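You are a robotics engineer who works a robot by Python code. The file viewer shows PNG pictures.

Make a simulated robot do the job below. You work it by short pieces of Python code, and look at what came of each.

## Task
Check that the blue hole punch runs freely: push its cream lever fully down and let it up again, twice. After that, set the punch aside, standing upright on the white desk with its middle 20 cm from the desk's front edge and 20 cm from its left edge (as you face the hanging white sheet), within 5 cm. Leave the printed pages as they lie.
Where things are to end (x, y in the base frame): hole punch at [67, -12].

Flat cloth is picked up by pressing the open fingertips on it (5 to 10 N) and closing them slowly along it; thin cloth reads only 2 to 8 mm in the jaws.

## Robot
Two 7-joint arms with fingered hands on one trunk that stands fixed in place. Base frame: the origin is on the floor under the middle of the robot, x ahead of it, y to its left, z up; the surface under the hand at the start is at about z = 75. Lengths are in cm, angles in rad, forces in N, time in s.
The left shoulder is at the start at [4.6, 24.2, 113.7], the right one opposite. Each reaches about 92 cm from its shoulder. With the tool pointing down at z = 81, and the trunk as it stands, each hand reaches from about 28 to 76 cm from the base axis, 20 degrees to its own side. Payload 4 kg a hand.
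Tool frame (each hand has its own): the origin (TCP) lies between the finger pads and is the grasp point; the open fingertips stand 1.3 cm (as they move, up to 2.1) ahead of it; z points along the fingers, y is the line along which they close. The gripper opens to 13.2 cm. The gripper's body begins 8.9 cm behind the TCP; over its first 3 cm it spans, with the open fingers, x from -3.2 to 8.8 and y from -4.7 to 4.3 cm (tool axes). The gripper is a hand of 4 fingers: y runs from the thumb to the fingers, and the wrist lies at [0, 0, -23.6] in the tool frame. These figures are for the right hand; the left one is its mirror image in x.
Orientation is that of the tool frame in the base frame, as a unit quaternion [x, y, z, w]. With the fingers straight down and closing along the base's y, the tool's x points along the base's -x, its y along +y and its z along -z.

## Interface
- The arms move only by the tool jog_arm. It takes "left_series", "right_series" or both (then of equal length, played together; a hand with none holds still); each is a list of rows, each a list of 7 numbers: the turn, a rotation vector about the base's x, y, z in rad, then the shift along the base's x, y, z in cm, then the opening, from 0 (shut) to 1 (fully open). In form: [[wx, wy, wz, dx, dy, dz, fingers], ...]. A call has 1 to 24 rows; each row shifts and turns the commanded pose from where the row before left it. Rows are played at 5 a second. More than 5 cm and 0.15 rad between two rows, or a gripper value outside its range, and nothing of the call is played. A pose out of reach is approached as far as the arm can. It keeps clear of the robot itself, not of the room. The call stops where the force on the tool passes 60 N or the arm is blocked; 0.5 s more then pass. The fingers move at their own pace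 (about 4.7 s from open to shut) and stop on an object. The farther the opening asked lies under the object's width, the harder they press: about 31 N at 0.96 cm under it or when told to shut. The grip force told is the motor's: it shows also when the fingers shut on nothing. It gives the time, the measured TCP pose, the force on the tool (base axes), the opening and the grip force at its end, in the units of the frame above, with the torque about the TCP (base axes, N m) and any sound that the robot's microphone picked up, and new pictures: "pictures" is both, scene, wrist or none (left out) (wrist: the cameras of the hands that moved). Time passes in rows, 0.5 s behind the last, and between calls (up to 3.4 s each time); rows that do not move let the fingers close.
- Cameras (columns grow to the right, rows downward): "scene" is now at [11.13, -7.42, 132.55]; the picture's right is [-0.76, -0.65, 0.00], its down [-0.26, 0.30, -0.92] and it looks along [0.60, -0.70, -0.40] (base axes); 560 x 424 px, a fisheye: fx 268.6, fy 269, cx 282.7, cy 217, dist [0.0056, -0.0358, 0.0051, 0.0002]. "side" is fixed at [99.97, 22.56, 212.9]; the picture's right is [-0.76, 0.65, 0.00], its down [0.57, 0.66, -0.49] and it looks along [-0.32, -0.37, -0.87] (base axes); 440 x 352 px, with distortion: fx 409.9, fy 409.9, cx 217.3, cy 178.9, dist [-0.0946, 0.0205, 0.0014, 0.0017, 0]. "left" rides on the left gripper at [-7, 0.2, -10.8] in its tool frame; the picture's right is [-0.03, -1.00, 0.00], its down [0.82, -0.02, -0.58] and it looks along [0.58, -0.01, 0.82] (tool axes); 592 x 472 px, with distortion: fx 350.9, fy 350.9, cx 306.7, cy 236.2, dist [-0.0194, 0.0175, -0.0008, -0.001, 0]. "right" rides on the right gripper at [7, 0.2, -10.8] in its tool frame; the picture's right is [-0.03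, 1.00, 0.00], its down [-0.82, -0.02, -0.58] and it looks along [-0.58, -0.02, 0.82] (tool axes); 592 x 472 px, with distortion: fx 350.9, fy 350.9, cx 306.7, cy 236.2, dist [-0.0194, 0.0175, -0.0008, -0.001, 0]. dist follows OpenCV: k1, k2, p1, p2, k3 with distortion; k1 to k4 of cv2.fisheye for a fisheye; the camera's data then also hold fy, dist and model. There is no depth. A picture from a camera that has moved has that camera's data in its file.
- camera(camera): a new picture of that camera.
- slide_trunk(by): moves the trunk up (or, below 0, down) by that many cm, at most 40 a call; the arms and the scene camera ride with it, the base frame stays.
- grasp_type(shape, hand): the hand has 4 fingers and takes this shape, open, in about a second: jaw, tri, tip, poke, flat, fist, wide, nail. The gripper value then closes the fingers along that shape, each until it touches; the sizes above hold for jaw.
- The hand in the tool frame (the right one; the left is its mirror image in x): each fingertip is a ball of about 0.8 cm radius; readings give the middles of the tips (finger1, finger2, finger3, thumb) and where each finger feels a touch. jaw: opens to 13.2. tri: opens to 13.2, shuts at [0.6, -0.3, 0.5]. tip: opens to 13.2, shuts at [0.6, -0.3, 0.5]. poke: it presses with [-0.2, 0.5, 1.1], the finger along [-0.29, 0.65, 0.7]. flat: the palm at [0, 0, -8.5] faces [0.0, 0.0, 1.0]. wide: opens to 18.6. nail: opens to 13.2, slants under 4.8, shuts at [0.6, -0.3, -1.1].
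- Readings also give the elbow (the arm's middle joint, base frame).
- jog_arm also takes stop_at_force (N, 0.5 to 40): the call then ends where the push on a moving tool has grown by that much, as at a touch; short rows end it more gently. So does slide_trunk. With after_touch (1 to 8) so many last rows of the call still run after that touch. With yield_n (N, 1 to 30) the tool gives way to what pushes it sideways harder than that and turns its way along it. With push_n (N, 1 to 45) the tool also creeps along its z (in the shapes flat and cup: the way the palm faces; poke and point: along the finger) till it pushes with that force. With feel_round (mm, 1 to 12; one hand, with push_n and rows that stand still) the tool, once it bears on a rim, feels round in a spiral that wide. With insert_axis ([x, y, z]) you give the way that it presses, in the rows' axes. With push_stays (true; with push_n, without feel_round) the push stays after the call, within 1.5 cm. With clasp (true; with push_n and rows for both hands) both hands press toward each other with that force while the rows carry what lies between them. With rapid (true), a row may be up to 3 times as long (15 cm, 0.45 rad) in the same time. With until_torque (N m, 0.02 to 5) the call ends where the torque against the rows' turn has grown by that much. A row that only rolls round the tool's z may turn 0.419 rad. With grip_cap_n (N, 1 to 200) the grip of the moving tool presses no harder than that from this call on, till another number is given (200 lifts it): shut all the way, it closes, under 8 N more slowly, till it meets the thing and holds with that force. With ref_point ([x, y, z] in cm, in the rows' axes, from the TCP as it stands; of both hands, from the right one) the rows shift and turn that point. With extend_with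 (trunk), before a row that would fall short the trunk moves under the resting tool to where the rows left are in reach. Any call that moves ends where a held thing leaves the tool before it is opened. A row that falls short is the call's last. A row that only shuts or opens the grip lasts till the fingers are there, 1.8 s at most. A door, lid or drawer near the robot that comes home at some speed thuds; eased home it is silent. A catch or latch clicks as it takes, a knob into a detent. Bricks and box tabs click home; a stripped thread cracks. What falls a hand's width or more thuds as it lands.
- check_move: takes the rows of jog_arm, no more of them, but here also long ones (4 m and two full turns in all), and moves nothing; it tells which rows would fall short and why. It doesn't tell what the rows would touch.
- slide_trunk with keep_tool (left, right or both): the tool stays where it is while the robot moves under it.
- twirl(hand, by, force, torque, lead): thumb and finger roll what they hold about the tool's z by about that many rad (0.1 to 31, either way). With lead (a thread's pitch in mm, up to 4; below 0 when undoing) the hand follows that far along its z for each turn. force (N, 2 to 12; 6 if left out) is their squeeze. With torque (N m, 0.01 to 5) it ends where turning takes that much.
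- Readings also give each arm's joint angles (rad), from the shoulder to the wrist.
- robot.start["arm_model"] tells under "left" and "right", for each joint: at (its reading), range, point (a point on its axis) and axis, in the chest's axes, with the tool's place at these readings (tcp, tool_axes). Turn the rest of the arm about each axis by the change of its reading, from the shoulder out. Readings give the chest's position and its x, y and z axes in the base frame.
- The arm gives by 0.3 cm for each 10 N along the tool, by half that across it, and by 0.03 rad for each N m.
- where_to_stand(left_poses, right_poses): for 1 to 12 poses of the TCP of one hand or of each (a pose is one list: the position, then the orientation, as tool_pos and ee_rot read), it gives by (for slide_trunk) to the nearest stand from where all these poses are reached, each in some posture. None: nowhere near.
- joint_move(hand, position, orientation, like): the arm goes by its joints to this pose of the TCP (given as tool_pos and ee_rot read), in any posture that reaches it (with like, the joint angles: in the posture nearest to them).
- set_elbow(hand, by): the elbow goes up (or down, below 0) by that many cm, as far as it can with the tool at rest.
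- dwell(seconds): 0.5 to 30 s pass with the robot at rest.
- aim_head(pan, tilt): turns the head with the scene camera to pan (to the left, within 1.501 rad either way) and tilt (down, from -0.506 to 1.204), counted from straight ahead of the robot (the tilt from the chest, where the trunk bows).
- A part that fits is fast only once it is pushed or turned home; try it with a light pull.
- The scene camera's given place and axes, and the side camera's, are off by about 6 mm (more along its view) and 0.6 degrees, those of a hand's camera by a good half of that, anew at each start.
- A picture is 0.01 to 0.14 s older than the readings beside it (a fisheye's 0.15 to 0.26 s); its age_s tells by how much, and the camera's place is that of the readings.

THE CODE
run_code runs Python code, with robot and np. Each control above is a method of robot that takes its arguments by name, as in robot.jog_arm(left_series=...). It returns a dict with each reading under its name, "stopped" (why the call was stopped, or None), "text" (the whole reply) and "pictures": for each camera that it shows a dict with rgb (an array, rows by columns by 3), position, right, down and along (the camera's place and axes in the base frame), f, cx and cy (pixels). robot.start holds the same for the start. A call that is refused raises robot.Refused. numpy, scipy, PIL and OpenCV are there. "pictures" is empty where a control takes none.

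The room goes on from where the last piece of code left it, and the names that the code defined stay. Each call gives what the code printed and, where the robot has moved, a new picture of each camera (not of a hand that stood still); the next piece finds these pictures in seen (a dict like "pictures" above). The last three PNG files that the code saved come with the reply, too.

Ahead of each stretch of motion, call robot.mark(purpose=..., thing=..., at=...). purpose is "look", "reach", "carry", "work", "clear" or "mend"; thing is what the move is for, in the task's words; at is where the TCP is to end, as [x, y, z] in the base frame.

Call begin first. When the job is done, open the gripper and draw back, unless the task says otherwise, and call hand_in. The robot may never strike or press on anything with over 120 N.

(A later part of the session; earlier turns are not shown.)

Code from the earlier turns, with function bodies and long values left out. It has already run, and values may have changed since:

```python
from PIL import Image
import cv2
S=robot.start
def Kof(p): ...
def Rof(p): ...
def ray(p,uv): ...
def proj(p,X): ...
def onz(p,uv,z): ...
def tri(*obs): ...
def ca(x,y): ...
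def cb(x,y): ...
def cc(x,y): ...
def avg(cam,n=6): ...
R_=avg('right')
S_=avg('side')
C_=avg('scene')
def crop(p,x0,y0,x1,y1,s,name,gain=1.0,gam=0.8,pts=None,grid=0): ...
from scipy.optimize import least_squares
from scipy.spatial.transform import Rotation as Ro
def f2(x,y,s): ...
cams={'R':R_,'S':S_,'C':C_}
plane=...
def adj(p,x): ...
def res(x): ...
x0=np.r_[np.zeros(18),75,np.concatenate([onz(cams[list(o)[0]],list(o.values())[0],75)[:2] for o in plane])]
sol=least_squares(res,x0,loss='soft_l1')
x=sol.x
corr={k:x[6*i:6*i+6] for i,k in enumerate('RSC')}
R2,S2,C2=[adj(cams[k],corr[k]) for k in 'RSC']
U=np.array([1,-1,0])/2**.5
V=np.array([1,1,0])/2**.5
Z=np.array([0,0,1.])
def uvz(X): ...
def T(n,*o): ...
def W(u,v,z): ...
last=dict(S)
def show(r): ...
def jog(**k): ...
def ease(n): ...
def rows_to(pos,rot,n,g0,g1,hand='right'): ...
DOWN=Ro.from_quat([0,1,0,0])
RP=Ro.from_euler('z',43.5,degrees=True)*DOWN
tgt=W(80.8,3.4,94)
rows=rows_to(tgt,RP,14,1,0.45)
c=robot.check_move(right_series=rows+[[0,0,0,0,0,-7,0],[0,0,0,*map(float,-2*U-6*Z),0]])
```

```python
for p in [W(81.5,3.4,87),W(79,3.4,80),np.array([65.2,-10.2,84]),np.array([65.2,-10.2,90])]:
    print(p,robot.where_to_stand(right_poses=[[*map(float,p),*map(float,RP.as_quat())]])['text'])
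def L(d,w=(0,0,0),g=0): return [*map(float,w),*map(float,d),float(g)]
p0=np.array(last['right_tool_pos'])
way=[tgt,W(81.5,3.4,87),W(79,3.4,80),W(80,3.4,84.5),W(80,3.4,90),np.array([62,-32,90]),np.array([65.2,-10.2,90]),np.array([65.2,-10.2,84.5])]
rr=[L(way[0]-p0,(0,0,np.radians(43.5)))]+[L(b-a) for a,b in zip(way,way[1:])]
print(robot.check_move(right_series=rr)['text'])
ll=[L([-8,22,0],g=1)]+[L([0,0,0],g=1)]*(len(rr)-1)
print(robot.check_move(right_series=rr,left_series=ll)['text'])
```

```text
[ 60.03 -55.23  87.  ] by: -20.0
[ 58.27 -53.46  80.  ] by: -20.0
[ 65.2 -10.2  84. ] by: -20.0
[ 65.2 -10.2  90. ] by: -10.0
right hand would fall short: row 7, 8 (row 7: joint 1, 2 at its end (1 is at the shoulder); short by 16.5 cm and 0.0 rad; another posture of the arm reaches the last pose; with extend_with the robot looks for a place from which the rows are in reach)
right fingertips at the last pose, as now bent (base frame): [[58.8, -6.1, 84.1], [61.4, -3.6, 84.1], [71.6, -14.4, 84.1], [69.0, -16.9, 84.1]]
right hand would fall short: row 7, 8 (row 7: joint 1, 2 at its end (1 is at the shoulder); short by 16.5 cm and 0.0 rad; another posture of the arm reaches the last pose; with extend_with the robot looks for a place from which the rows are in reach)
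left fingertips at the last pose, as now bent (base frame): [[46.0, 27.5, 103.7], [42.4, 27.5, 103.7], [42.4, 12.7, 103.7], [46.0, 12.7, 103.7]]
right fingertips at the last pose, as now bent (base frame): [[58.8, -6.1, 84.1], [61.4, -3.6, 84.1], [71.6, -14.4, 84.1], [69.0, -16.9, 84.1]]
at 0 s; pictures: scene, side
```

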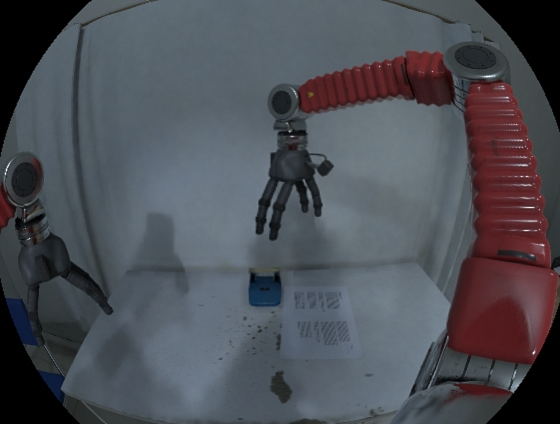

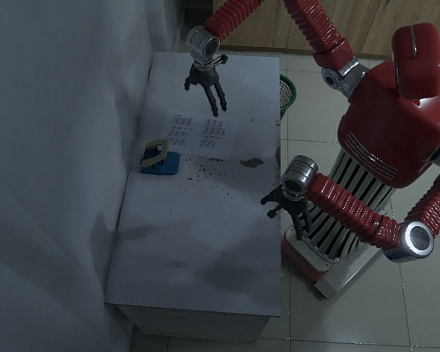

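```python
AM=S['arm_model']
def fk(q,hand='right',rd=None):
    rd=rd or last
    m=AM[hand];pts=np.array(m['point'],float);ax=np.array(m['axis'],float)
    Rm=np.eye(3);t=np.zeros(3);out=[]
    for i in range(7):
        out.append(Rm@pts[i]+t)
        Ri=Ro.from_rotvec(ax[i]/np.linalg.norm(ax[i])*(q[i]-m['at'][i])).as_matrix()
        t=t+Rm@(pts[i]-Ri@pts[i]);Rm=Rm@Ri
    A=np.array(rd['chest axes']).T;c=np.array(rd['chest position'])
    return A@(Rm@np.array(m['tcp'])+t)+c, A@Rm@np.array(m['tool_axes']).T, np.array(out)@A.T+c
q0=np.array(last['right_joint angles']);print(fk(q0))
rng_=np.array(AM['right']['range'])
def ik(p,rot,qs,wt=0.3):
    def f(q):
        a,b,_=fk(q);return np.r_[a-p,30*(Ro.from_matrix(b)*rot.inv()).as_rotvec(),wt*(q-qs)]
    s=least_squares(f,np.clip(qs,rng_[:,0]+.03,rng_[:,1]-.03),bounds=(rng_[:,0]+.02,rng_[:,1]-.02));return s.x,np.linalg.norm(s.fun[:6])
cands=[]
for qs in ([1.3,.7,1.0,.8,-1,1.7,1],[1.6,.8,1.4,.8,-1,1.7,1],[1.9,.85,1.8,.8,-1,1.6,1],[2.1,.8,2.2,.8,-1,1.5,1],[1.6,.8,1.4,.8,1.5,1.7,1],[1.9,.85,-1.8,.8,-1,1.6,1],[1.6,.85,-1.4,.8,-1.5,1.6,1],[2.1,.8,-2.2,.8,-1,1.5,1]):
    q,e=ik(tgt,RP,np.array(qs));print(q,round(e,2),'elbow',fk(q)[2][3]);cands.append(q)
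    if e<.5:
        for s in (.2,.4,.6,.8):
            a,b,o=fk(q0+(q-q0)*s);print('    ',uvz(a),'zax',uvz(b[:,2]),'wr',uvz(o[5]),'el',uvz(o[3]))
```

```text
(array([ 43.88, -47.99, 109.27]), array([[-1.,  0.,  0.],
       [ 0.,  1.,  0.],
       [-0.,  0., -1.]]), array([[  4.55, -17.01, 113.68],
       [  4.55, -24.2 , 113.68],
       [  5.75, -31.51, 121.28],
       [ 11.58, -48.55, 138.53],
       [ 22.39, -49.81, 138.19],
       [ 43.87, -48.01, 132.9 ],
       [ 43.87, -48.  , 127.4 ]]))
[ 1.28  0.8  -0.51  0.97 -2.29  1.99  0.68] 0.01 elbow [ 29.43 -48.42 106.28]
     [ 72.18 -13.59 109.54] zax [ 0.1   0.1  -0.99] wr [ 69.7  -15.85 132.93] el [ 43.32 -35.14 130.41]
     [ 76.7  -19.71 103.74] zax [ 0.12  0.14 -0.98] wr [ 73.91 -23.14 126.95] el [ 45.55 -38.05 120.  ]
     [ 79.64 -18.    96.08] zax [ 0.06  0.16 -0.99] wr [ 78.14 -21.73 119.36] el [ 49.16 -34.4  110.76]
     [81.19 -9.12 91.73] zax [-0.    0.11 -0.99] wr [ 81.25 -11.83 115.2 ] el [ 52.95 -25.37 105.67]
[2.18 0.27 2.55 0.97 0.43 1.17 0.1 ] 0.01 elbow [ 35.09 -35.44 127.85]
     [ 55.91   1.39 142.6 ] zax [-0.01  0.91 -0.41] wr [ 56.12 -20.15 152.31] el [ 41.87 -37.81 128.65]
     [ 36.92 -32.57 158.91] zax [-0.47  0.72  0.51] wr [ 48.13 -49.46 146.77] el [ 45.52 -38.81 115.88]
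     [ 35.22 -65.94 127.82] zax [-0.88 -0.24  0.41] wr [ 56.04 -60.17 118.25] el [ 52.14 -28.95 109.04]
     [ 61.83 -50.58  88.53] zax [-0.59 -0.61 -0.54] wr [ 75.69 -36.22 101.19] el [ 55.82 -13.45 113.9 ]
[2.18 0.27 2.55 0.97 0.43 1.17 0.1 ] 0.01 elbow [ 35.09 -35.44 127.86]
     [ 55.91   1.39 142.6 ] zax [-0.01  0.91 -0.41] wr [ 56.12 -20.15 152.31] el [ 41.87 -37.81 128.65]
     [ 36.92 -32.56 158.91] zax [-0.47  0.72  0.51] wr [ 48.13 -49.46 146.77] el [ 45.52 -38.81 115.88]
     [ 35.22 -65.94 127.82] zax [-0.88 -0.24  0.41] wr [ 56.03 -60.17 118.25] el [ 52.14 -28.95 109.04]
     [ 61.83 -50.58  88.53] zax [-0.59 -0.61 -0.54] wr [ 75.69 -36.22 101.19] el [ 55.82 -13.45 113.9 ]
[2.18 0.27 2.55 0.97 0.43 1.17 0.1 ] 0.01 elbow [ 35.09 -35.44 127.86]
     [ 55.91   1.39 142.6 ] zax [-0.01  0.91 -0.41] wr [ 56.12 -20.15 152.31] el [ 41.87 -37.81 128.65]
     [ 36.92 -32.56 158.91] zax [-0.47  0.72  0.51] wr [ 48.12 -49.46 146.77] el [ 45.52 -38.81 115.88]
     [ 35.21 -65.94 127.82] zax [-0.88 -0.24  0.41] wr [ 56.03 -60.17 118.25] el [ 52.14 -28.95 109.04]
     [ 61.83 -50.58  88.53] zax [-0.59 -0.61 -0.54] wr [ 75.68 -36.22 101.19] el [ 55.82 -13.45 113.9 ]
[ 1.66  0.05  1.41  0.97  1.67  1.7  -0.2 ] 0.01 elbow [ 39.74 -28.89 113.83]
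     [ 57.19   2.63 131.36] zax [-0.33  0.83 -0.46] wr [ 64.9  -16.87 142.27] el [ 44.05 -36.84 126.75]
     [ 48.92 -20.02 149.68] zax [-0.72  0.55  0.42] wr [ 65.96 -33.08 139.81] el [ 47.85 -36.29 112.67]
     [ 52.45 -49.37 134.83] zax [-0.82 -0.45  0.35] wr [ 71.86 -38.72 126.56] el [ 52.58 -25.02 103.86]
     [ 71.23 -42.69 102.31] zax [-0.38 -0.75 -0.54] wr [ 80.28 -24.98 115.09] el [ 54.19  -8.05 104.74]
[ 1.94  0.95 -1.96  0.97 -1.35  1.52  0.8 ] 0.0 elbow [ 26.95 -51.29 118.61]
     [ 70.69 -16.71 106.13] zax [ 0.01  0.2  -0.98] wr [ 70.45 -21.49 129.27] el [ 41.51 -36.83 130.57]
     [ 72.35 -20.34  95.51] zax [-0.08  0.34 -0.94] wr [ 74.22 -28.49 117.61] el [ 43.6  -39.95 119.97]
     [ 73.3  -13.67  86.58] zax [-0.2   0.37 -0.91] wr [ 78.08 -22.3  108.05] el [ 48.41 -35.56 112.4 ]
     [75.62 -3.65 85.28] zax [-0.22  0.23 -0.95] wr [ 80.82  -9.08 107.69] el [ 53.42 -26.6  111.79]
[ 1.68  0.97 -1.46  0.97 -1.63  1.68  0.81] 0.0 elbow [ 27.07 -51.63 114.34]
     [ 71.15 -15.66 107.65] zax [ 0.04  0.15 -0.99] wr [ 70.17 -19.31 130.97] el [ 41.98 -36.05 131.  ]
     [ 73.83 -20.71  99.05] zax [-0.01  0.26 -0.97] wr [ 74.16 -26.84 121.87] el [ 43.9  -39.41 120.99]
     [ 75.62 -16.28  90.54] zax [-0.11  0.28 -0.95] wr [ 78.25 -22.96 113.05] el [ 48.14 -35.94 112.92]
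     [77.78 -6.47 87.98] zax [-0.14  0.19 -0.97] wr [ 81.17 -10.9  110.94] el [ 52.93 -27.53 110.31]
[ 2.08  0.9  -2.27  0.97 -1.15  1.42  0.76] 0.0 elbow [ 27.26 -50.39 121.35]
     [ 70.32 -17.11 104.83] zax [-0.02  0.24 -0.97] wr [ 70.68 -22.77 127.77] el [ 41.39 -37.31 130.05]
     [ 71.19 -19.34  92.83] zax [-0.13  0.41 -0.9 ] wr [ 74.24 -28.94 114.2 ] el [ 43.76 -40.04 118.93]
     [ 71.39 -11.07  83.8 ] zax [-0.27  0.42 -0.87] wr [ 77.77 -20.93 104.3 ] el [ 48.99 -34.75 111.76]
     [73.86 -1.32 83.35] zax [-0.28  0.25 -0.93] wr [ 80.36  -7.26 105.28] el [ 53.95 -25.23 112.64]
at 0 s; pictures: none, as the robot has not moved
```

```python
for tg in (W(80.5,3.4,98),W(79,2,99),W(76,0,101)):
  for qs in ([1.4,.9,-.9,1,-2,1.9,.8],[1.7,.97,-1.4,1,-1.63,1.7,.8],[2.0,.95,-1.9,1,-1.35,1.55,.8]):
    q,e=ik(tg,RP,np.array(qs));tr=np.array([fk(q0+(q-q0)*s)[0] for s in np.linspace(0,1,21)])
    d=(tg-p0)/np.linalg.norm(tg-p0);tt=np.clip((tr-p0)@d,0,np.linalg.norm(tg-p0));dev=np.linalg.norm(tr-p0-np.outer(tt,d),axis=1)
    print(uvz(tg),q,round(e,2),'dev',dev.max().round(1),'zmin',tr[:,2].min().round(1),'umax',(tr@U).max().round(1))
q=np.array([1.7,.97,-1.4,1,-1.63,1.7,.8])
for w in way:
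    q,e=ik(w,RP,q);print(w,q,round(e,2),fk(q)[2][3])
```

```text
[80.5  3.4 98. ] [ 1.48  0.89 -0.88  0.97 -2.    1.94  0.76] 0.0 dev 20.9 zmin 93.0 umax 80.5
[80.5  3.4 98. ] [ 1.74  0.96 -1.42  0.97 -1.66  1.76  0.81] 0.0 dev 21.3 zmin 90.4 umax 80.5
[80.5  3.4 98. ] [ 1.99  0.95 -1.93  0.97 -1.36  1.6   0.8 ] 0.0 dev 21.7 zmin 87.1 umax 80.5
[79.  2. 99.] [ 1.46  0.96 -0.86  1.09 -1.96  1.97  0.82] 0.0 dev 19.5 zmin 94.6 umax 79.0
[79.  2. 99.] [ 1.74  1.03 -1.41  1.09 -1.64  1.79  0.86] 0.0 dev 20.2 zmin 92.1 umax 79.0
[79.  2. 99.] [ 2.04  1.02 -1.93  1.09 -1.38  1.62  0.85] 0.0 dev 20.7 zmin 88.9 umax 79.0
[ 76.   0. 101.] [ 1.49  1.08 -0.94  1.27 -1.81  1.99  0.93] 0.0 dev 17.6 zmin 96.7 umax 76.0
[ 76.   0. 101.] [ 1.77  1.13 -1.38  1.27 -1.61  1.84  0.95] 0.0 dev 18.6 zmin 94.8 umax 76.0
[ 76.   0. 101.] [ 2.12  1.12 -1.92  1.27 -1.41  1.68  0.94] 0.0 dev 19.4 zmin 91.8 umax 76.0
[ 59.54 -54.73  94.  ] [ 1.67  0.97 -1.43  0.97 -1.65  1.69  0.81] 0.0 [ 27.1  -51.62 114.07]
[ 60.03 -55.23  87.  ] [ 1.55  0.95 -1.44  0.92 -1.65  1.56  0.78] 0.0 [ 27.51 -51.18 111.34]
[ 58.27 -53.46  80.  ] [ 1.42  0.99 -1.46  1.05 -1.64  1.42  0.87] 0.0 [ 25.9  -52.12 108.67]
[ 58.97 -54.16  84.5 ] [ 1.5   0.99 -1.45  1.02 -1.64  1.51  0.84] 0.0 [ 26.33 -52.03 110.37]
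[ 58.97 -54.16  90.  ] [ 1.59  1.   -1.43  1.04 -1.64  1.61  0.85] 0.0 [ 26.26 -52.25 112.44]
[ 62 -32  90] [ 1.59  0.75 -1.44  1.3  -1.65  1.63  1.35] 0.0 [ 32.45 -46.08 111.9 ]
[ 65.2 -10.2  90. ] [ 1.61  0.26 -1.46  1.03 -1.67  1.63  1.57] 0.0 [ 39.46 -30.45 112.08]
[ 65.2 -10.2  84.5] [ 1.54  0.26 -1.49  1.01 -1.71  1.55  1.56] 0.0 [ 39.27 -30.22 109.35]
at 0 s; pictures: none, as the robot has not moved
```

```python
tg=W(77.5,1.5,100)
q,e=ik(tg,RP,np.array([1.62,1.05,-1.2,1.2,-1.75,1.87,.9]));print(q,e)
robot.mark(purpose='reach',thing='cream lever of the blue hole punch',at=[*map(float,W(81.5,3.4,87.5))])
try:
    r=robot.joint_move(hand='right',position=[*map(float,tg)],orientation=[*map(float,RP.as_quat())],like=[*map(float,q)])
    last.update(r);print(r['text'])
except robot.Refused as ex: print('refused',ex)
```

```text
[ 1.63  1.06 -1.19  1.18 -1.73  1.88  0.9 ] 0.0001702987856436867
clock: 5.5
left_tool_pos: [52.3, -1.87, 104.12]
left_ee_rot: [0.0, 1.0, 0.0, -0.001]
left_wrist_force: [0.0, -0.1, -0.9]
left_moment: [-0.02, 0.01, 0.01]
left_grip_width: 13.18
left_grasp_force: 0.0
left_shape: jaw
left_fingertips: [[-1.81, 7.39, 0.53], [1.75, 7.46, 0.5], [1.86, -7.41, 0.47], [-1.72, -7.37, 0.52]]
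left_joint angles: [1.74, 0.147, -1.255, 1.391, -1.559, 1.904, -0.312]
left_elbow: [39.91, 26.32, 116.92]
right_tool_pos: [55.97, -53.77, 99.94]
right_ee_rot: [-0.372, 0.928, 0.001, 0.002]
right_wrist_force: [-0.2, -0.4, -0.2]
right_moment: [0.01, 0.01, -0.02]
right_grip_width: 13.2
right_grasp_force: 0.1
right_shape: jaw
right_fingertips: [[1.78, 7.36, 0.53], [-1.81, 7.34, 0.47], [-1.83, -7.42, 0.5], [1.8, -7.31, 0.55]]
right_joint angles: [1.642, 1.061, -1.204, 1.182, -1.716, 1.878, 0.904]
right_elbow: [24.26, -53.7, 114.5]
trunk travel left (down, up): [-36.4, 39.1]
chest position: [2.67, 0.04, 113.77]
chest axes: [[0.995, -0.0001, -0.0998], [0.0001, 1.0, 0.0], [0.0998, 0.0, 0.995]]
head pan, tilt: [-0.859, 0.408]
at 6 s; pictures: scene, right, side
```

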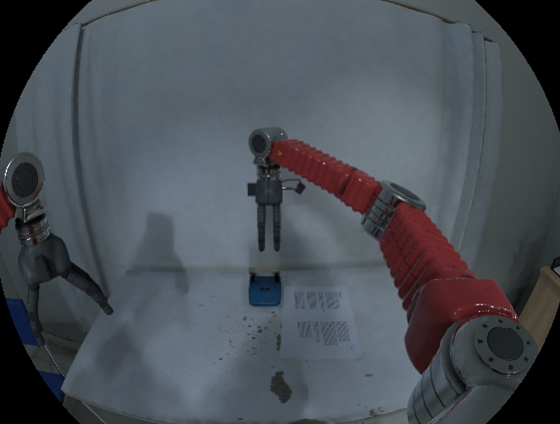

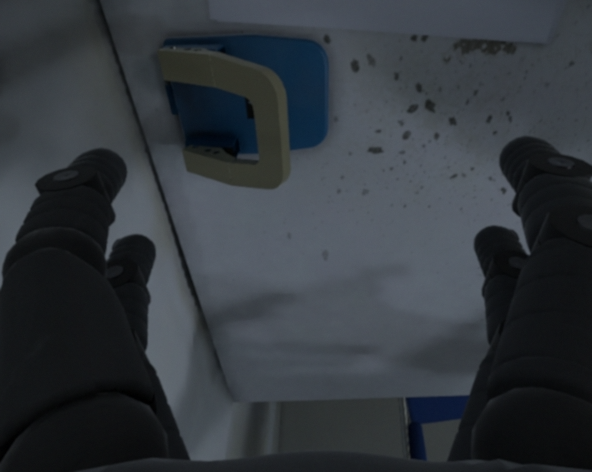

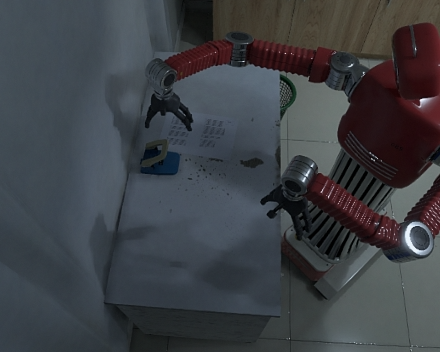

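```python
RB=avg('right',4)
crop(RB,145,20,345,200,6,'a.png',2.4,0.7)
crop(RB,150,30,270,100,10,'b.png',3,0.7)
crop(RB,170,120,290,200,10,'c.png',3,0.7)
print(uvz(RB['position']))
```

```text
[ 77.23  -5.56 110.78]
at 6 s; pictures: a.png, b.png, c.png
```

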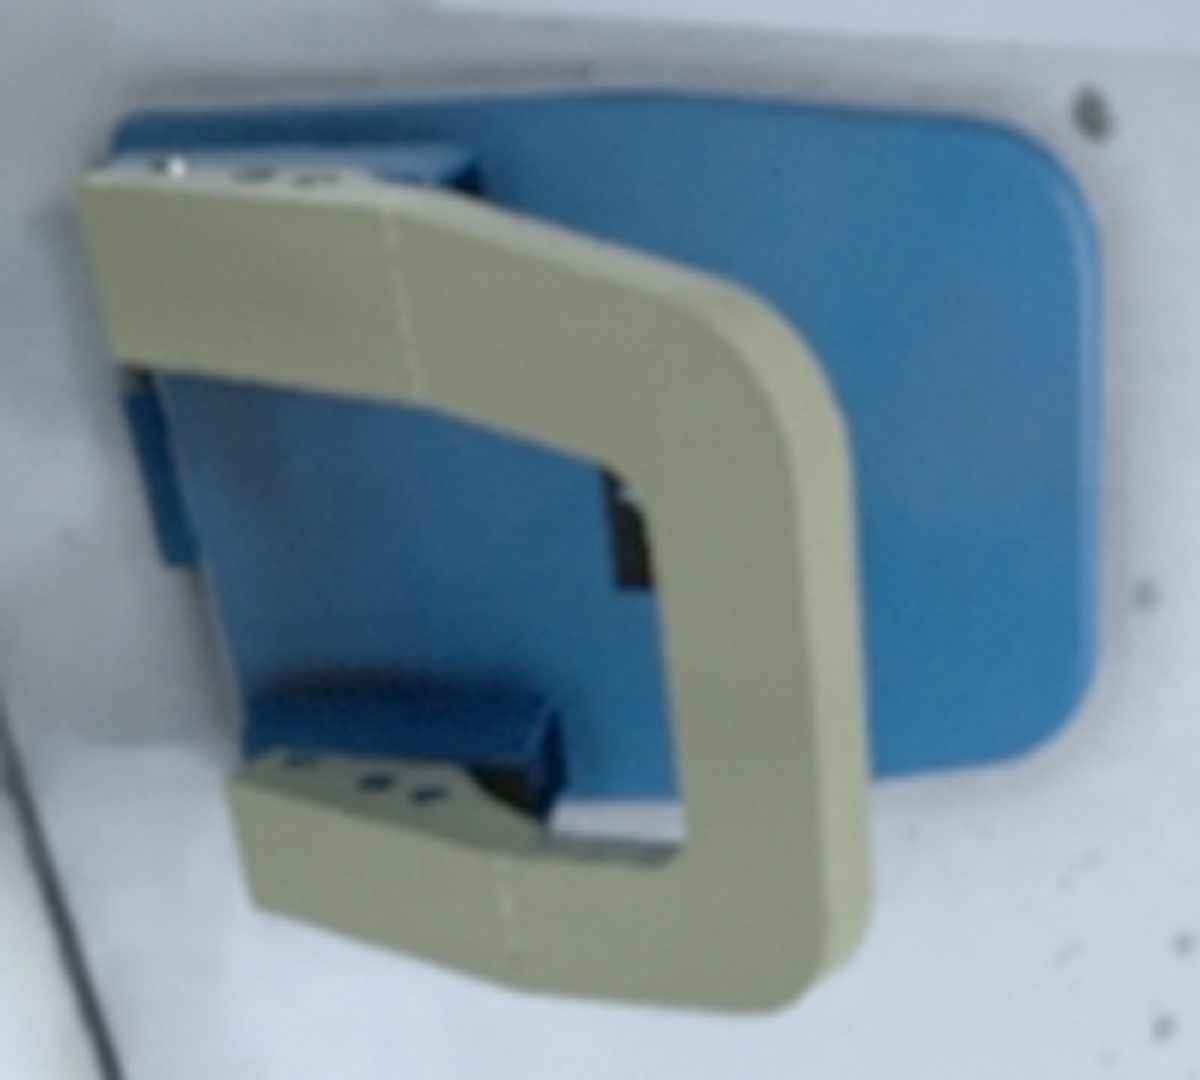

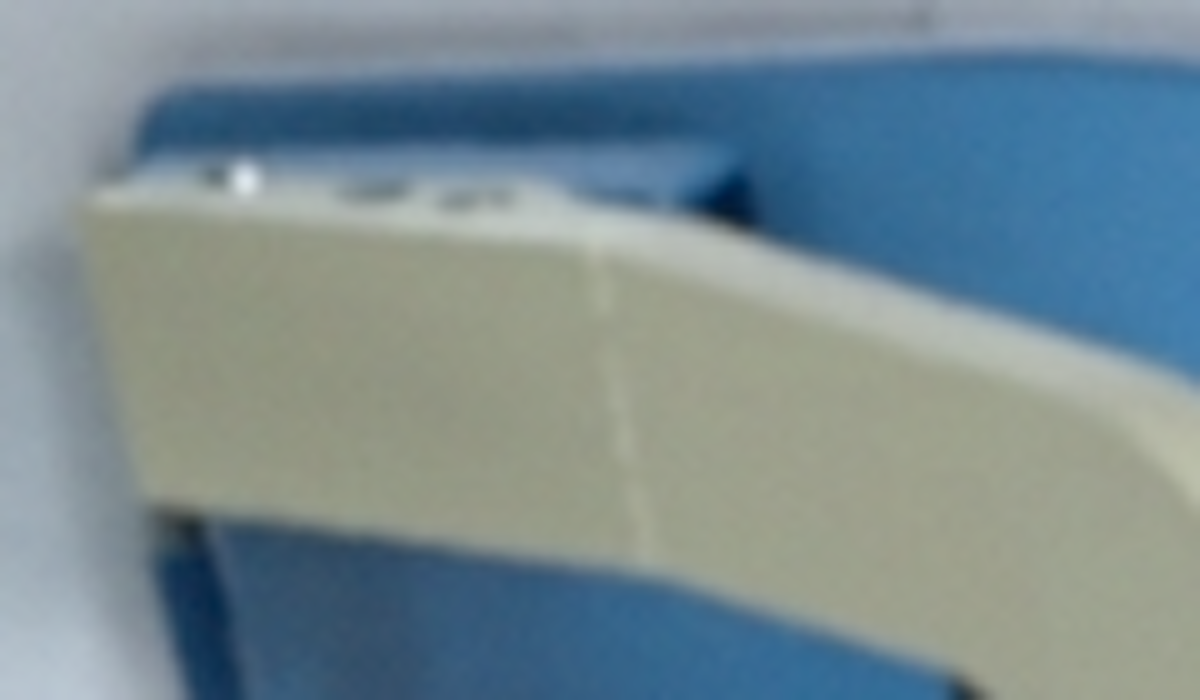

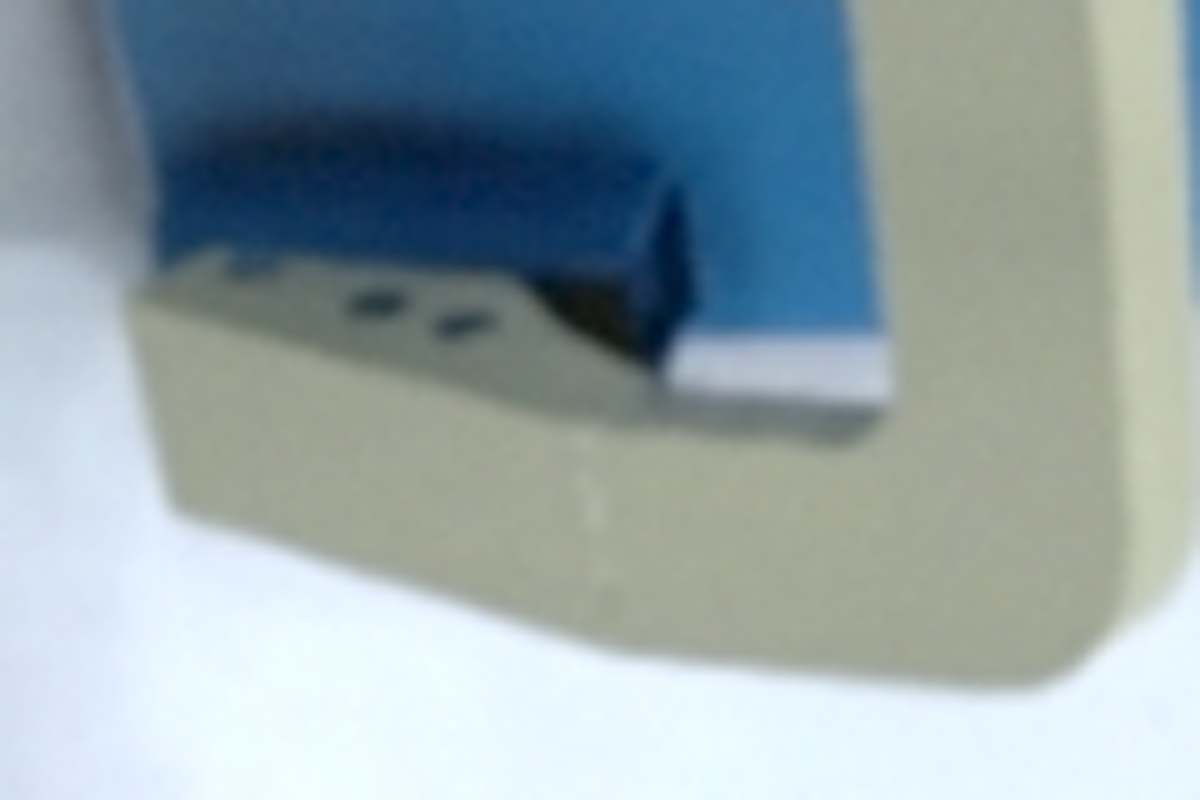

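```python
def cd(x,y): return (145+(x+.5)/6-.5,20+(y+.5)/6-.5)
RtA=Ro.from_quat(S['right_ee_rot']);RtB=Ro.from_quat(last['right_ee_rot'])
def adjh(p,Rt,x): return adj(p,np.r_[Rt.apply(x[:3]),Rt.apply(x[3:])])
pl=[dict(o) for o in plane]
pl[0]['B']=cd(1090,112);pl[3]['B']=cd(1145,597);pl[1]['B']=(354.5,65.5);pl[2]['B']=(371,60.5);pl[4]['B']=(375,149.5);pl[11]['B']=(324.5,255)
pl[5].pop('C')
free={'rearRo':{'R':ca(124,582),'S':cb(317,280),'B':cd(80,185)},
'rearRi':{'R':ca(198,640),'S':cb(308,328),'B':cd(115,362)},
'rearLi':{'R':ca(410,790),'S':cb(268,490),'B':cd(228,785)},
'rearLo':{'R':ca(470,836),'S':cb(258,545),'B':cd(255,908)},
'kinkLo':{'R':ca(595,805),'B':cd(515,990)},
'inR':{'R':ca(383,574),'S':cb(508,290),'B':cd(632,485)},
'inL':{'R':ca(567,710),'S':cb(490,412),'B':cd(680,860)},
'labelc':{'R':ca(537,520),'B':cd(617,590)},
'pin2':{'R':ca(463,742),'B':cd(376,781)},
'pin3':{'R':ca(487,735),'B':cd(428,794)},
}
tipsT=np.array(S['right_fingertips']);tipuv=[(525.5,160.5),(494,245),(135.5,253.5),(101.5,172.5)]
tipsW=RtA.apply(tipsT)+S['right_tool_pos'];print(proj(R_,tipsW))
def CS(x): return {'R':adjh(R_,RtA,x[:6]),'B':adjh(RB,RtB,x[:6]),'S':adj(S_,x[6:12]),'C':adj(C_,x[12:18])}
npl=len(pl)
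def res2(x):
    cs=CS(x);r=[]
    for i,s in enumerate((.55,1,1)): r+=list(x[6*i:6*i+3]/(.5*s))+list(x[6*i+3:6*i+6]/(.007*s))
    r.append((x[18]-75)/.7)
    r+=list(((proj(cs['R'],tipsW)-tipuv)/2).ravel())
    for j,o in enumerate(pl):
        for k,uv in o.items(): r+=list((proj(cs[k],[x[19+2*j],x[20+2*j],x[18]])[0]-uv)/.5)
    for j,o in enumerate(free.values()):
        for k,uv in o.items(): r+=list((proj(cs[k],x[19+2*npl+3*j:22+2*npl+3*j])[0]-uv)/.5)
    return np.array(r)
x0=np.r_[x,np.concatenate([tri((R_,o['R']),(RB,o['B']))[0] for o in free.values()])]
xs=least_squares(res2,x0,loss='soft_l1').x
print(xs[:18].reshape(3,6)*[1,1,1,57,57,57],xs[18],np.std(res2(xs)));cs=CS(xs);print(proj(cs['R'],tipsW))
FP={n:uvz(xs[19+2*npl+3*j:22+2*npl+3*j]) for j,n in enumerate(free)}
for n,v in FP.items():print(n,v)
top=np.array([FP[n] for n in list(FP)[:7]]);co=np.linalg.lstsq(np.c_[top[:,0],np.ones(7)],top[:,2],rcond=None)[0];print('slope',np.degrees(np.arctan(co[0])))
def ontop(p,uv):
    o,d=ray(p,uv);o=uvz(o);d=uvz(d);t=(co[0]*o[0]+co[1]-o[2])/(d[2]-co[0]*d[0]);return o+t*d
for n,uv in dict(f1=(790,460),f2=(828,900),i1=(647,520),i2=(687,835),kRi=(418,403),kRo=(388,205),kLi=(498,852),aR=(600,465),aL=(655,868),oR=(690,315),oL=(770,1015)).items():print(n,ontop(cs['B'],cd(*uv)))
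def onv(p,uv,v):
    o,d=ray(p,uv);o=uvz(o);d=uvz(d);return o+d*(v-o[1])/d[1]
print('hinge',onv(cs['B'],cd(302,760),FP['rearLi'][1]),onv(cs['B'],cd(376,781),FP['rearLi'][1]),onv(cs['B'],cd(428,794),FP['rearLi'][1]))
```

```text
[[516.75 163.53]
 [488.66 246.91]
 [128.13 253.75]
 [ 99.2  171.96]]
[[ 0.   -0.1   0.12  0.24 -0.49  0.35]
 [ 0.07  0.03  0.35 -0.14  0.05 -0.3 ]
 [ 0.46 -0.71 -0.47  0.12  0.38  0.2 ]] 74.67493868408133 0.6870823542330083
[[524.8  160.94]
 [495.4  245.25]
 [132.41 253.01]
 [103.03 171.17]]
rearRo [89.17 -1.96 80.29]
rearRi [89.24  0.12 80.54]
rearLi [89.32  6.11 80.53]
rearLo [89.39  8.06 80.59]
kinkLo [84.92  8.47 83.07]
inR [81.75  0.87 85.36]
inL [81.82  5.52 85.4 ]
labelc [83.87  4.92 76.02]
pin2 [86.87  5.93 81.14]
pin3 [86.02  6.01 81.58]
slope -32.87997077471331
f1 [79.75  0.38 86.63]
f2 [79.84  5.65 86.57]
i1 [81.62  1.26 85.42]
i2 [81.68  5.2  85.38]
kRi [84.52  0.23 83.55]
kRo [84.39 -1.95 83.63]
kLi [84.66  6.13 83.45]
aR [82.13  0.69 85.09]
aL [82.22  5.79 85.03]
oR [80.74 -1.02 85.99]
oL [80.83  7.55 85.93]
hinge [88.43  6.11 79.64] [87.03  6.11 80.66] [86.11  6.11 81.28]
at 6 s; pictures: none, as the robot has not moved
```

```python
H=np.array([88.35,79.7]);VC=3.22
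RP=Ro.from_euler('z',44,degrees=True)*DOWN
def arc(deg):
    f=np.radians(deg);a=10.15-0.8*np.radians(33-deg)
    return W(H[0]-a*np.cos(f)+1.9*np.sin(f)+0.8,VC,H[1]+a*np.sin(f)+1.9*np.cos(f)+0.5)
pre=arc(33)+1.2*Z
r=jog(right_series=rows_to(pre,RP,21,0,0));print(r['right_fingertips'],r['right_ee_rot'],r['right_joint angles'])
def hc(n=3): return adjh(avg('right',n),Ro.from_quat(last['right_ee_rot']),xs[:6])
def outline(deg,off=np.zeros(3)):
    f=np.radians(deg)
    pts=[(-.4,-5.05),(5.4,-5.2),(9.9,-4.3),(10.97,-2.7),(10.97,2.7),(9.9,4.3),(5.4,5.2),(-.4,5.05),(-.4,3),(5.3,2.95),(8.2,2.55),(8.77,2),(8.77,-2),(8.2,-2.55),(5.3,-2.95),(-.4,-3),(-.4,-5.05)]
    return [W(88.4-a*np.cos(f)+1.1*np.sin(f),3.1+.012*a+v,79.7+a*np.sin(f)+1.1*np.cos(f))+off for a,v in pts]
p=hc();crop(p,0,0,592,472,2,'a.png',2.4,.7,[outline(33)])
```

```text
t 14.3 stop None uvz [81.53  3.14 88.57] pos [59.87, -55.43, 88.57] F(uvz) [ 0.07  0.35 -0.2 ] M [ 0.02 -0.05  0.05] w 0.09 gf 3.0
[[1.76, 0.48, 0.51], [-1.84, 0.76, 0.38], [-1.79, -0.75, 0.38], [1.84, -0.78, 0.49]] [-0.371, 0.929, 0.001, -0.003] [1.487, 0.944, -1.246, 0.934, -1.765, 1.653, 0.773]
at 14 s; pictures: scene, right, side, a.png
```

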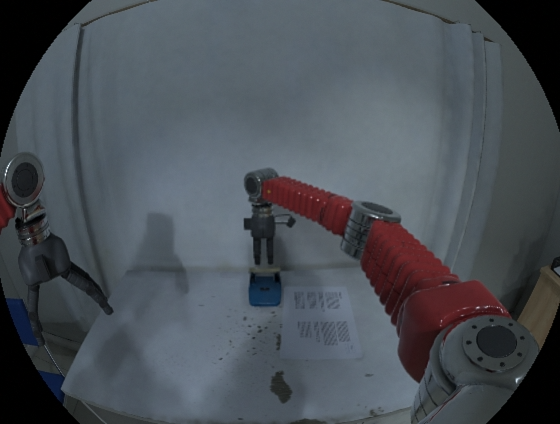

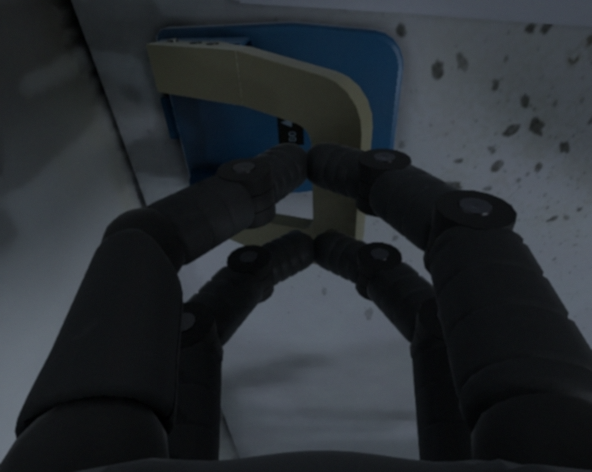

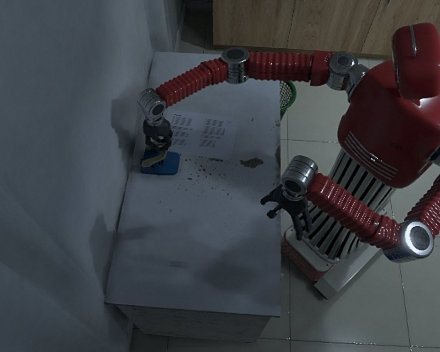

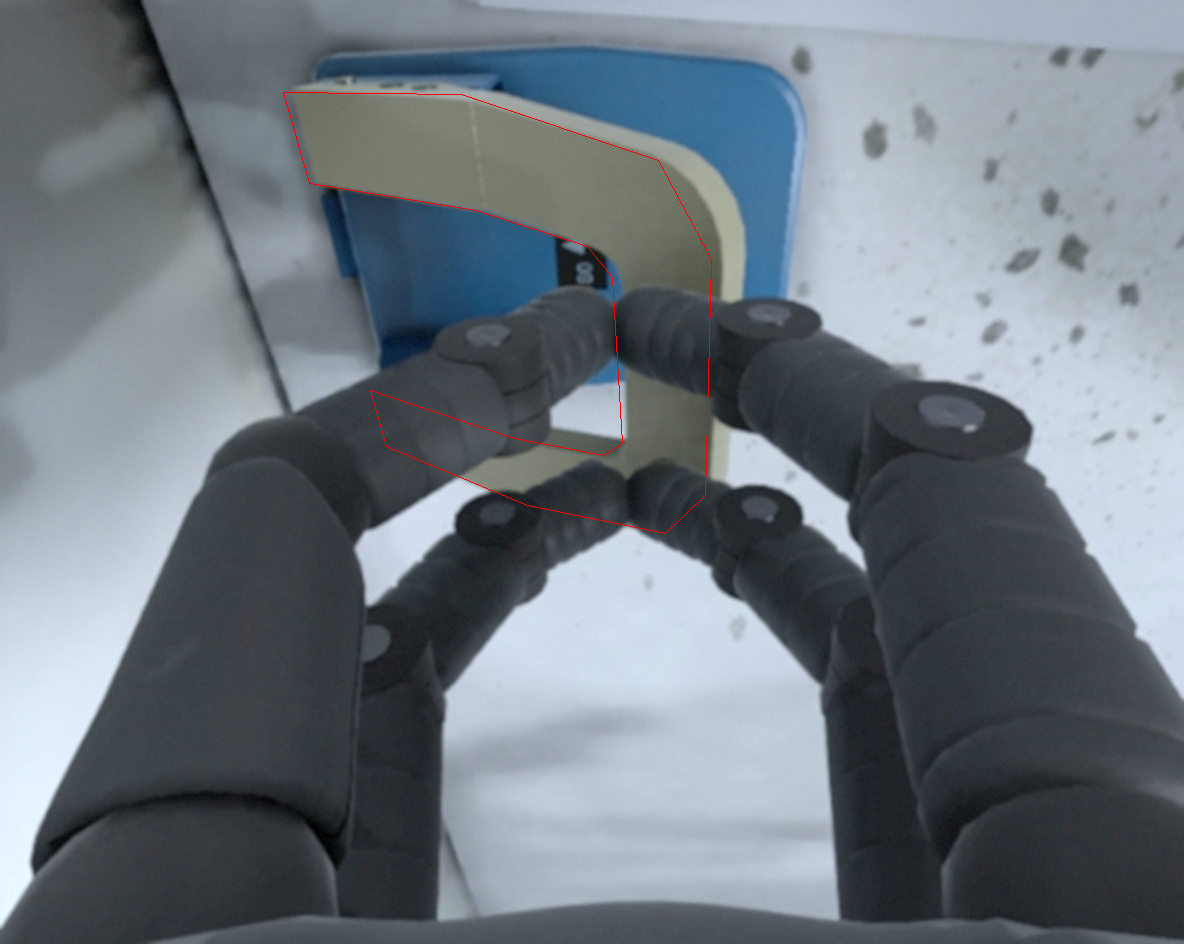

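```python
H=np.array([88.2,79.7])
def path_rows(pts,g=0):
    p=np.array(last['right_tool_pos']);out=[]
    for q in pts: out.append(L(q-p,g=g));p=q
    return out
robot.mark(purpose='work',thing='cream lever of the blue hole punch',at=[*map(float,arc(0))])
pts=[arc(33)+.8*Z,arc(33)+.4*Z]+[arc(d) for d in np.linspace(33,3,13)]
r=jog(right_series=path_rows(pts),stop_at_force=25);print(r['text'])
p=hc();crop(p,0,0,592,472,2,'a.png',2.6,.7,[outline(3,-.15*U)])
crop(avg('scene',3),230,230,310,330,10,'b.png',1.6,.7)
```

```text
t 17.8 stop None uvz [79.37  3.33 82.81] pos [58.48, -53.77, 82.81] F(uvz) [-0.21 -1.77  6.3 ] M [0.04 0.06 0.03] w 0.01 gf 3.3
clock: 17.8
left_tool_pos: [52.26, -1.85, 104.13]
left_ee_rot: [0.0, 1.0, 0.0, -0.001]
left_wrist_force: [-0.2, 0.0, 0.2]
left_moment: [0.01, 0.02, 0.0]
left_grip_width: 13.18
left_grasp_force: 0.0
left_shape: jaw
left_fingertips: [[-1.81, 7.39, 0.53], [1.75, 7.46, 0.5], [1.86, -7.41, 0.47], [-1.72, -7.37, 0.52]]
left_joint angles: [1.74, 0.147, -1.255, 1.391, -1.559, 1.904, -0.314]
left_elbow: [39.91, 26.32, 116.92]
right_tool_pos: [58.48, -53.77, 82.81]
right_ee_rot: [-0.371, 0.929, 0.001, -0.002]
right_wrist_force: [-1.4, -1.1, 6.3]
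right_moment: [0.07, 0.02, 0.03]
right_grip_width: 0.01
right_grasp_force: 3.3
right_shape: jaw
right_fingertips: [[1.85, 0.62, 0.58], [-1.84, 0.76, 0.38], [-1.75, -0.77, 0.56], [1.77, -0.76, 0.59]]
right_touch: [[1.7, 0.32, 1.13], [-1.92, 0.4, 1.21], -, -]
right_joint angles: [1.365, 0.986, -1.248, 1.051, -1.749, 1.548, 0.85]
right_elbow: [25.89, -52.15, 107.96]
right joints allow a turn about the tool's z of: [2.094, -3.84]
trunk travel left (down, up): [-36.4, 39.1]
chest position: [2.63, 0.07, 113.77]
chest axes: [[0.995, 0.0, -0.0994], [0.0, 1.0, -0.0002], [0.0994, 0.0002, 0.995]]
head pan, tilt: [-0.859, 0.408]
heard: thud
at 18 s; pictures: scene, right, side, a.png, b.png
```

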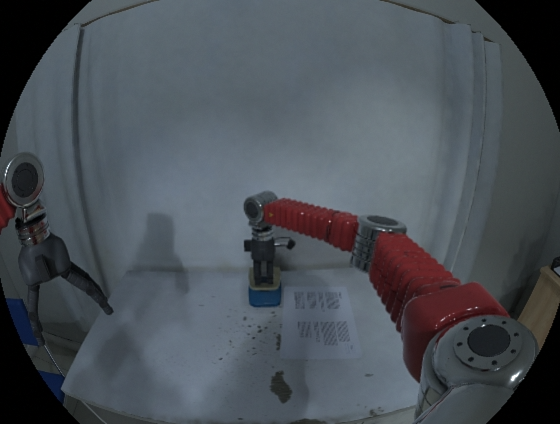

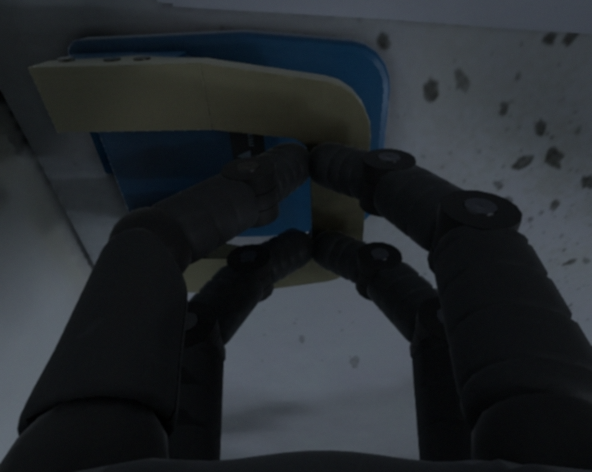

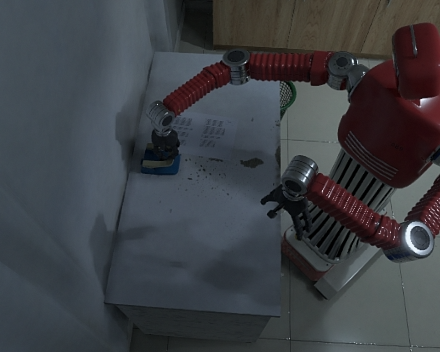

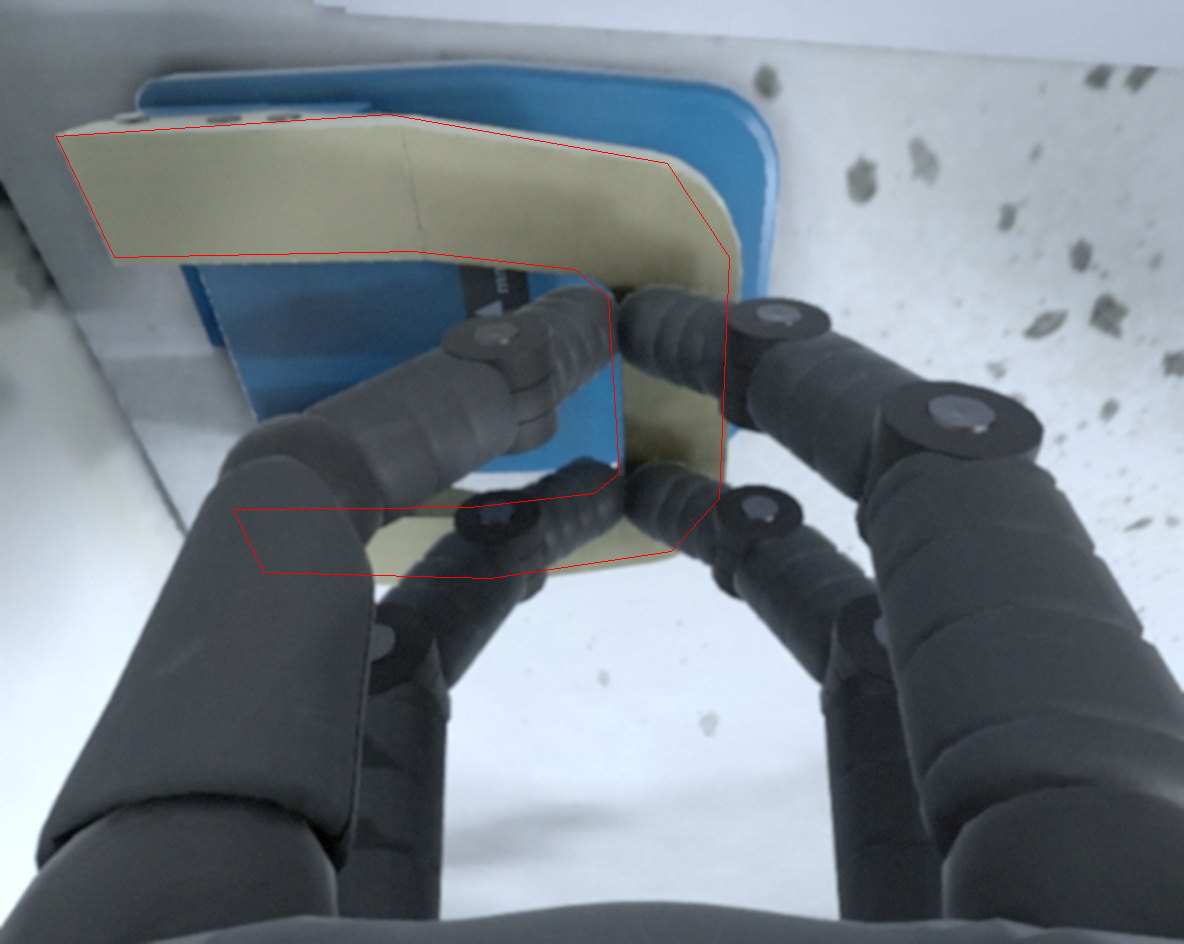

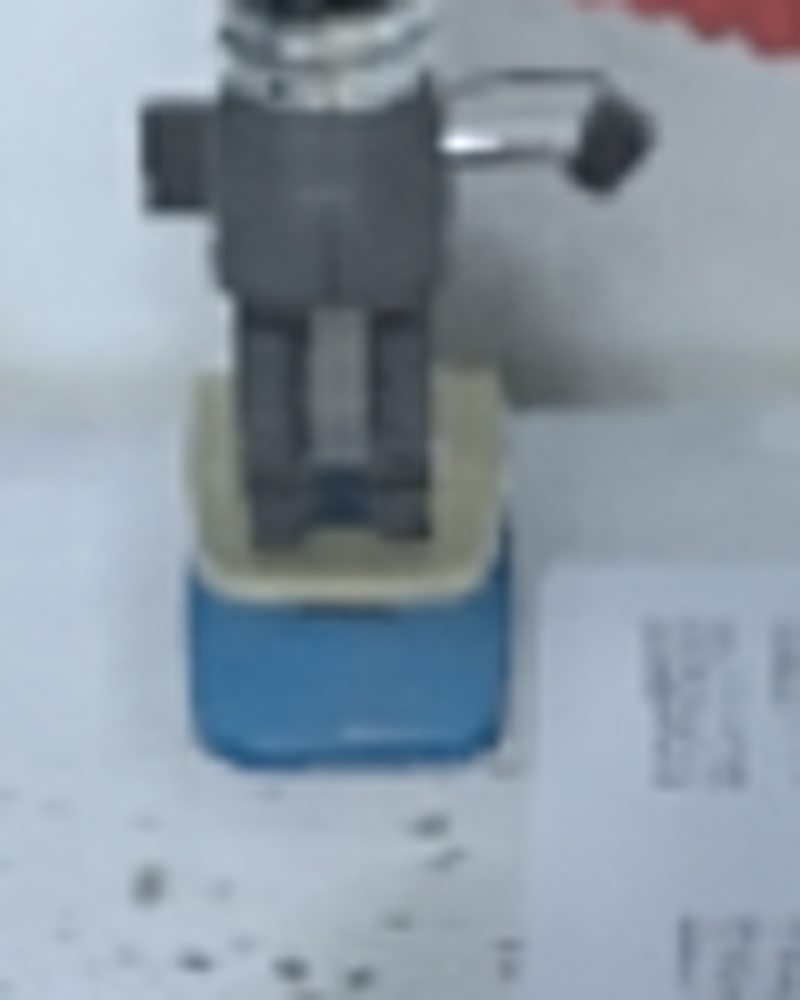

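```python
rows=[L(-0.2*Z-(0.03*U if i<5 else 0*U)) for i in range(14)]
r=jog(right_series=rows,stop_at_force=12);print('\n'.join(l for l in r['text'].split('\n') if not l.startswith('left')))
p=hc();crop(p,0,0,592,472,2,'a.png',2.6,.7,[outline(0,-.25*U)])
```

```text
t 19.8 stop stopped in row 7 (right hand): the force on the tool changed by as much as was asked; the commanded pose now lies on the row's line, as far along as the tool got uvz [79.29  3.32 82.77] pos [58.41, -53.72, 82.77] F(uvz) [-0.99 -0.28  5.7 ] M [-0.01 -0.01  0.01] w 0.55 gf 3.1
clock: 19.8
right_tool_pos: [58.41, -53.72, 82.77]
right_ee_rot: [-0.37, 0.929, 0.0, 0.0]
right_wrist_force: [-0.9, 0.5, 5.7]
right_moment: [-0.01, 0.0, 0.01]
right_grip_width: 0.55
right_grasp_force: 3.1
right_shape: jaw
right_fingertips: [[1.8, 0.43, 0.27], [-1.83, 0.68, 0.31], [-1.89, -0.7, 0.39], [1.76, -0.85, 0.45]]
right_touch: [[1.85, 0.05, 0.91], [-1.79, 0.17, 0.84], -, -]
right_joint angles: [1.356, 0.993, -1.246, 1.066, -1.747, 1.539, 0.86]
right_elbow: [25.65, -52.4, 107.86]
right joints allow a turn about the tool's z of: [2.094, -3.84]
trunk travel left (down, up): [-36.5, 39.1]
chest position: [2.62, 0.02, 113.72]
chest axes: [[0.9951, 0.0, -0.0993], [0.0, 1.0, -0.0003], [0.0993, 0.0003, 0.9951]]
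head pan, tilt: [-0.859, 0.408]
stopped in row 7 (right hand): the force on the tool changed by as much as was asked; the commanded pose now lies on the row's line, as far along as the tool got
at 20 s; pictures: scene, right, side, a.png
```

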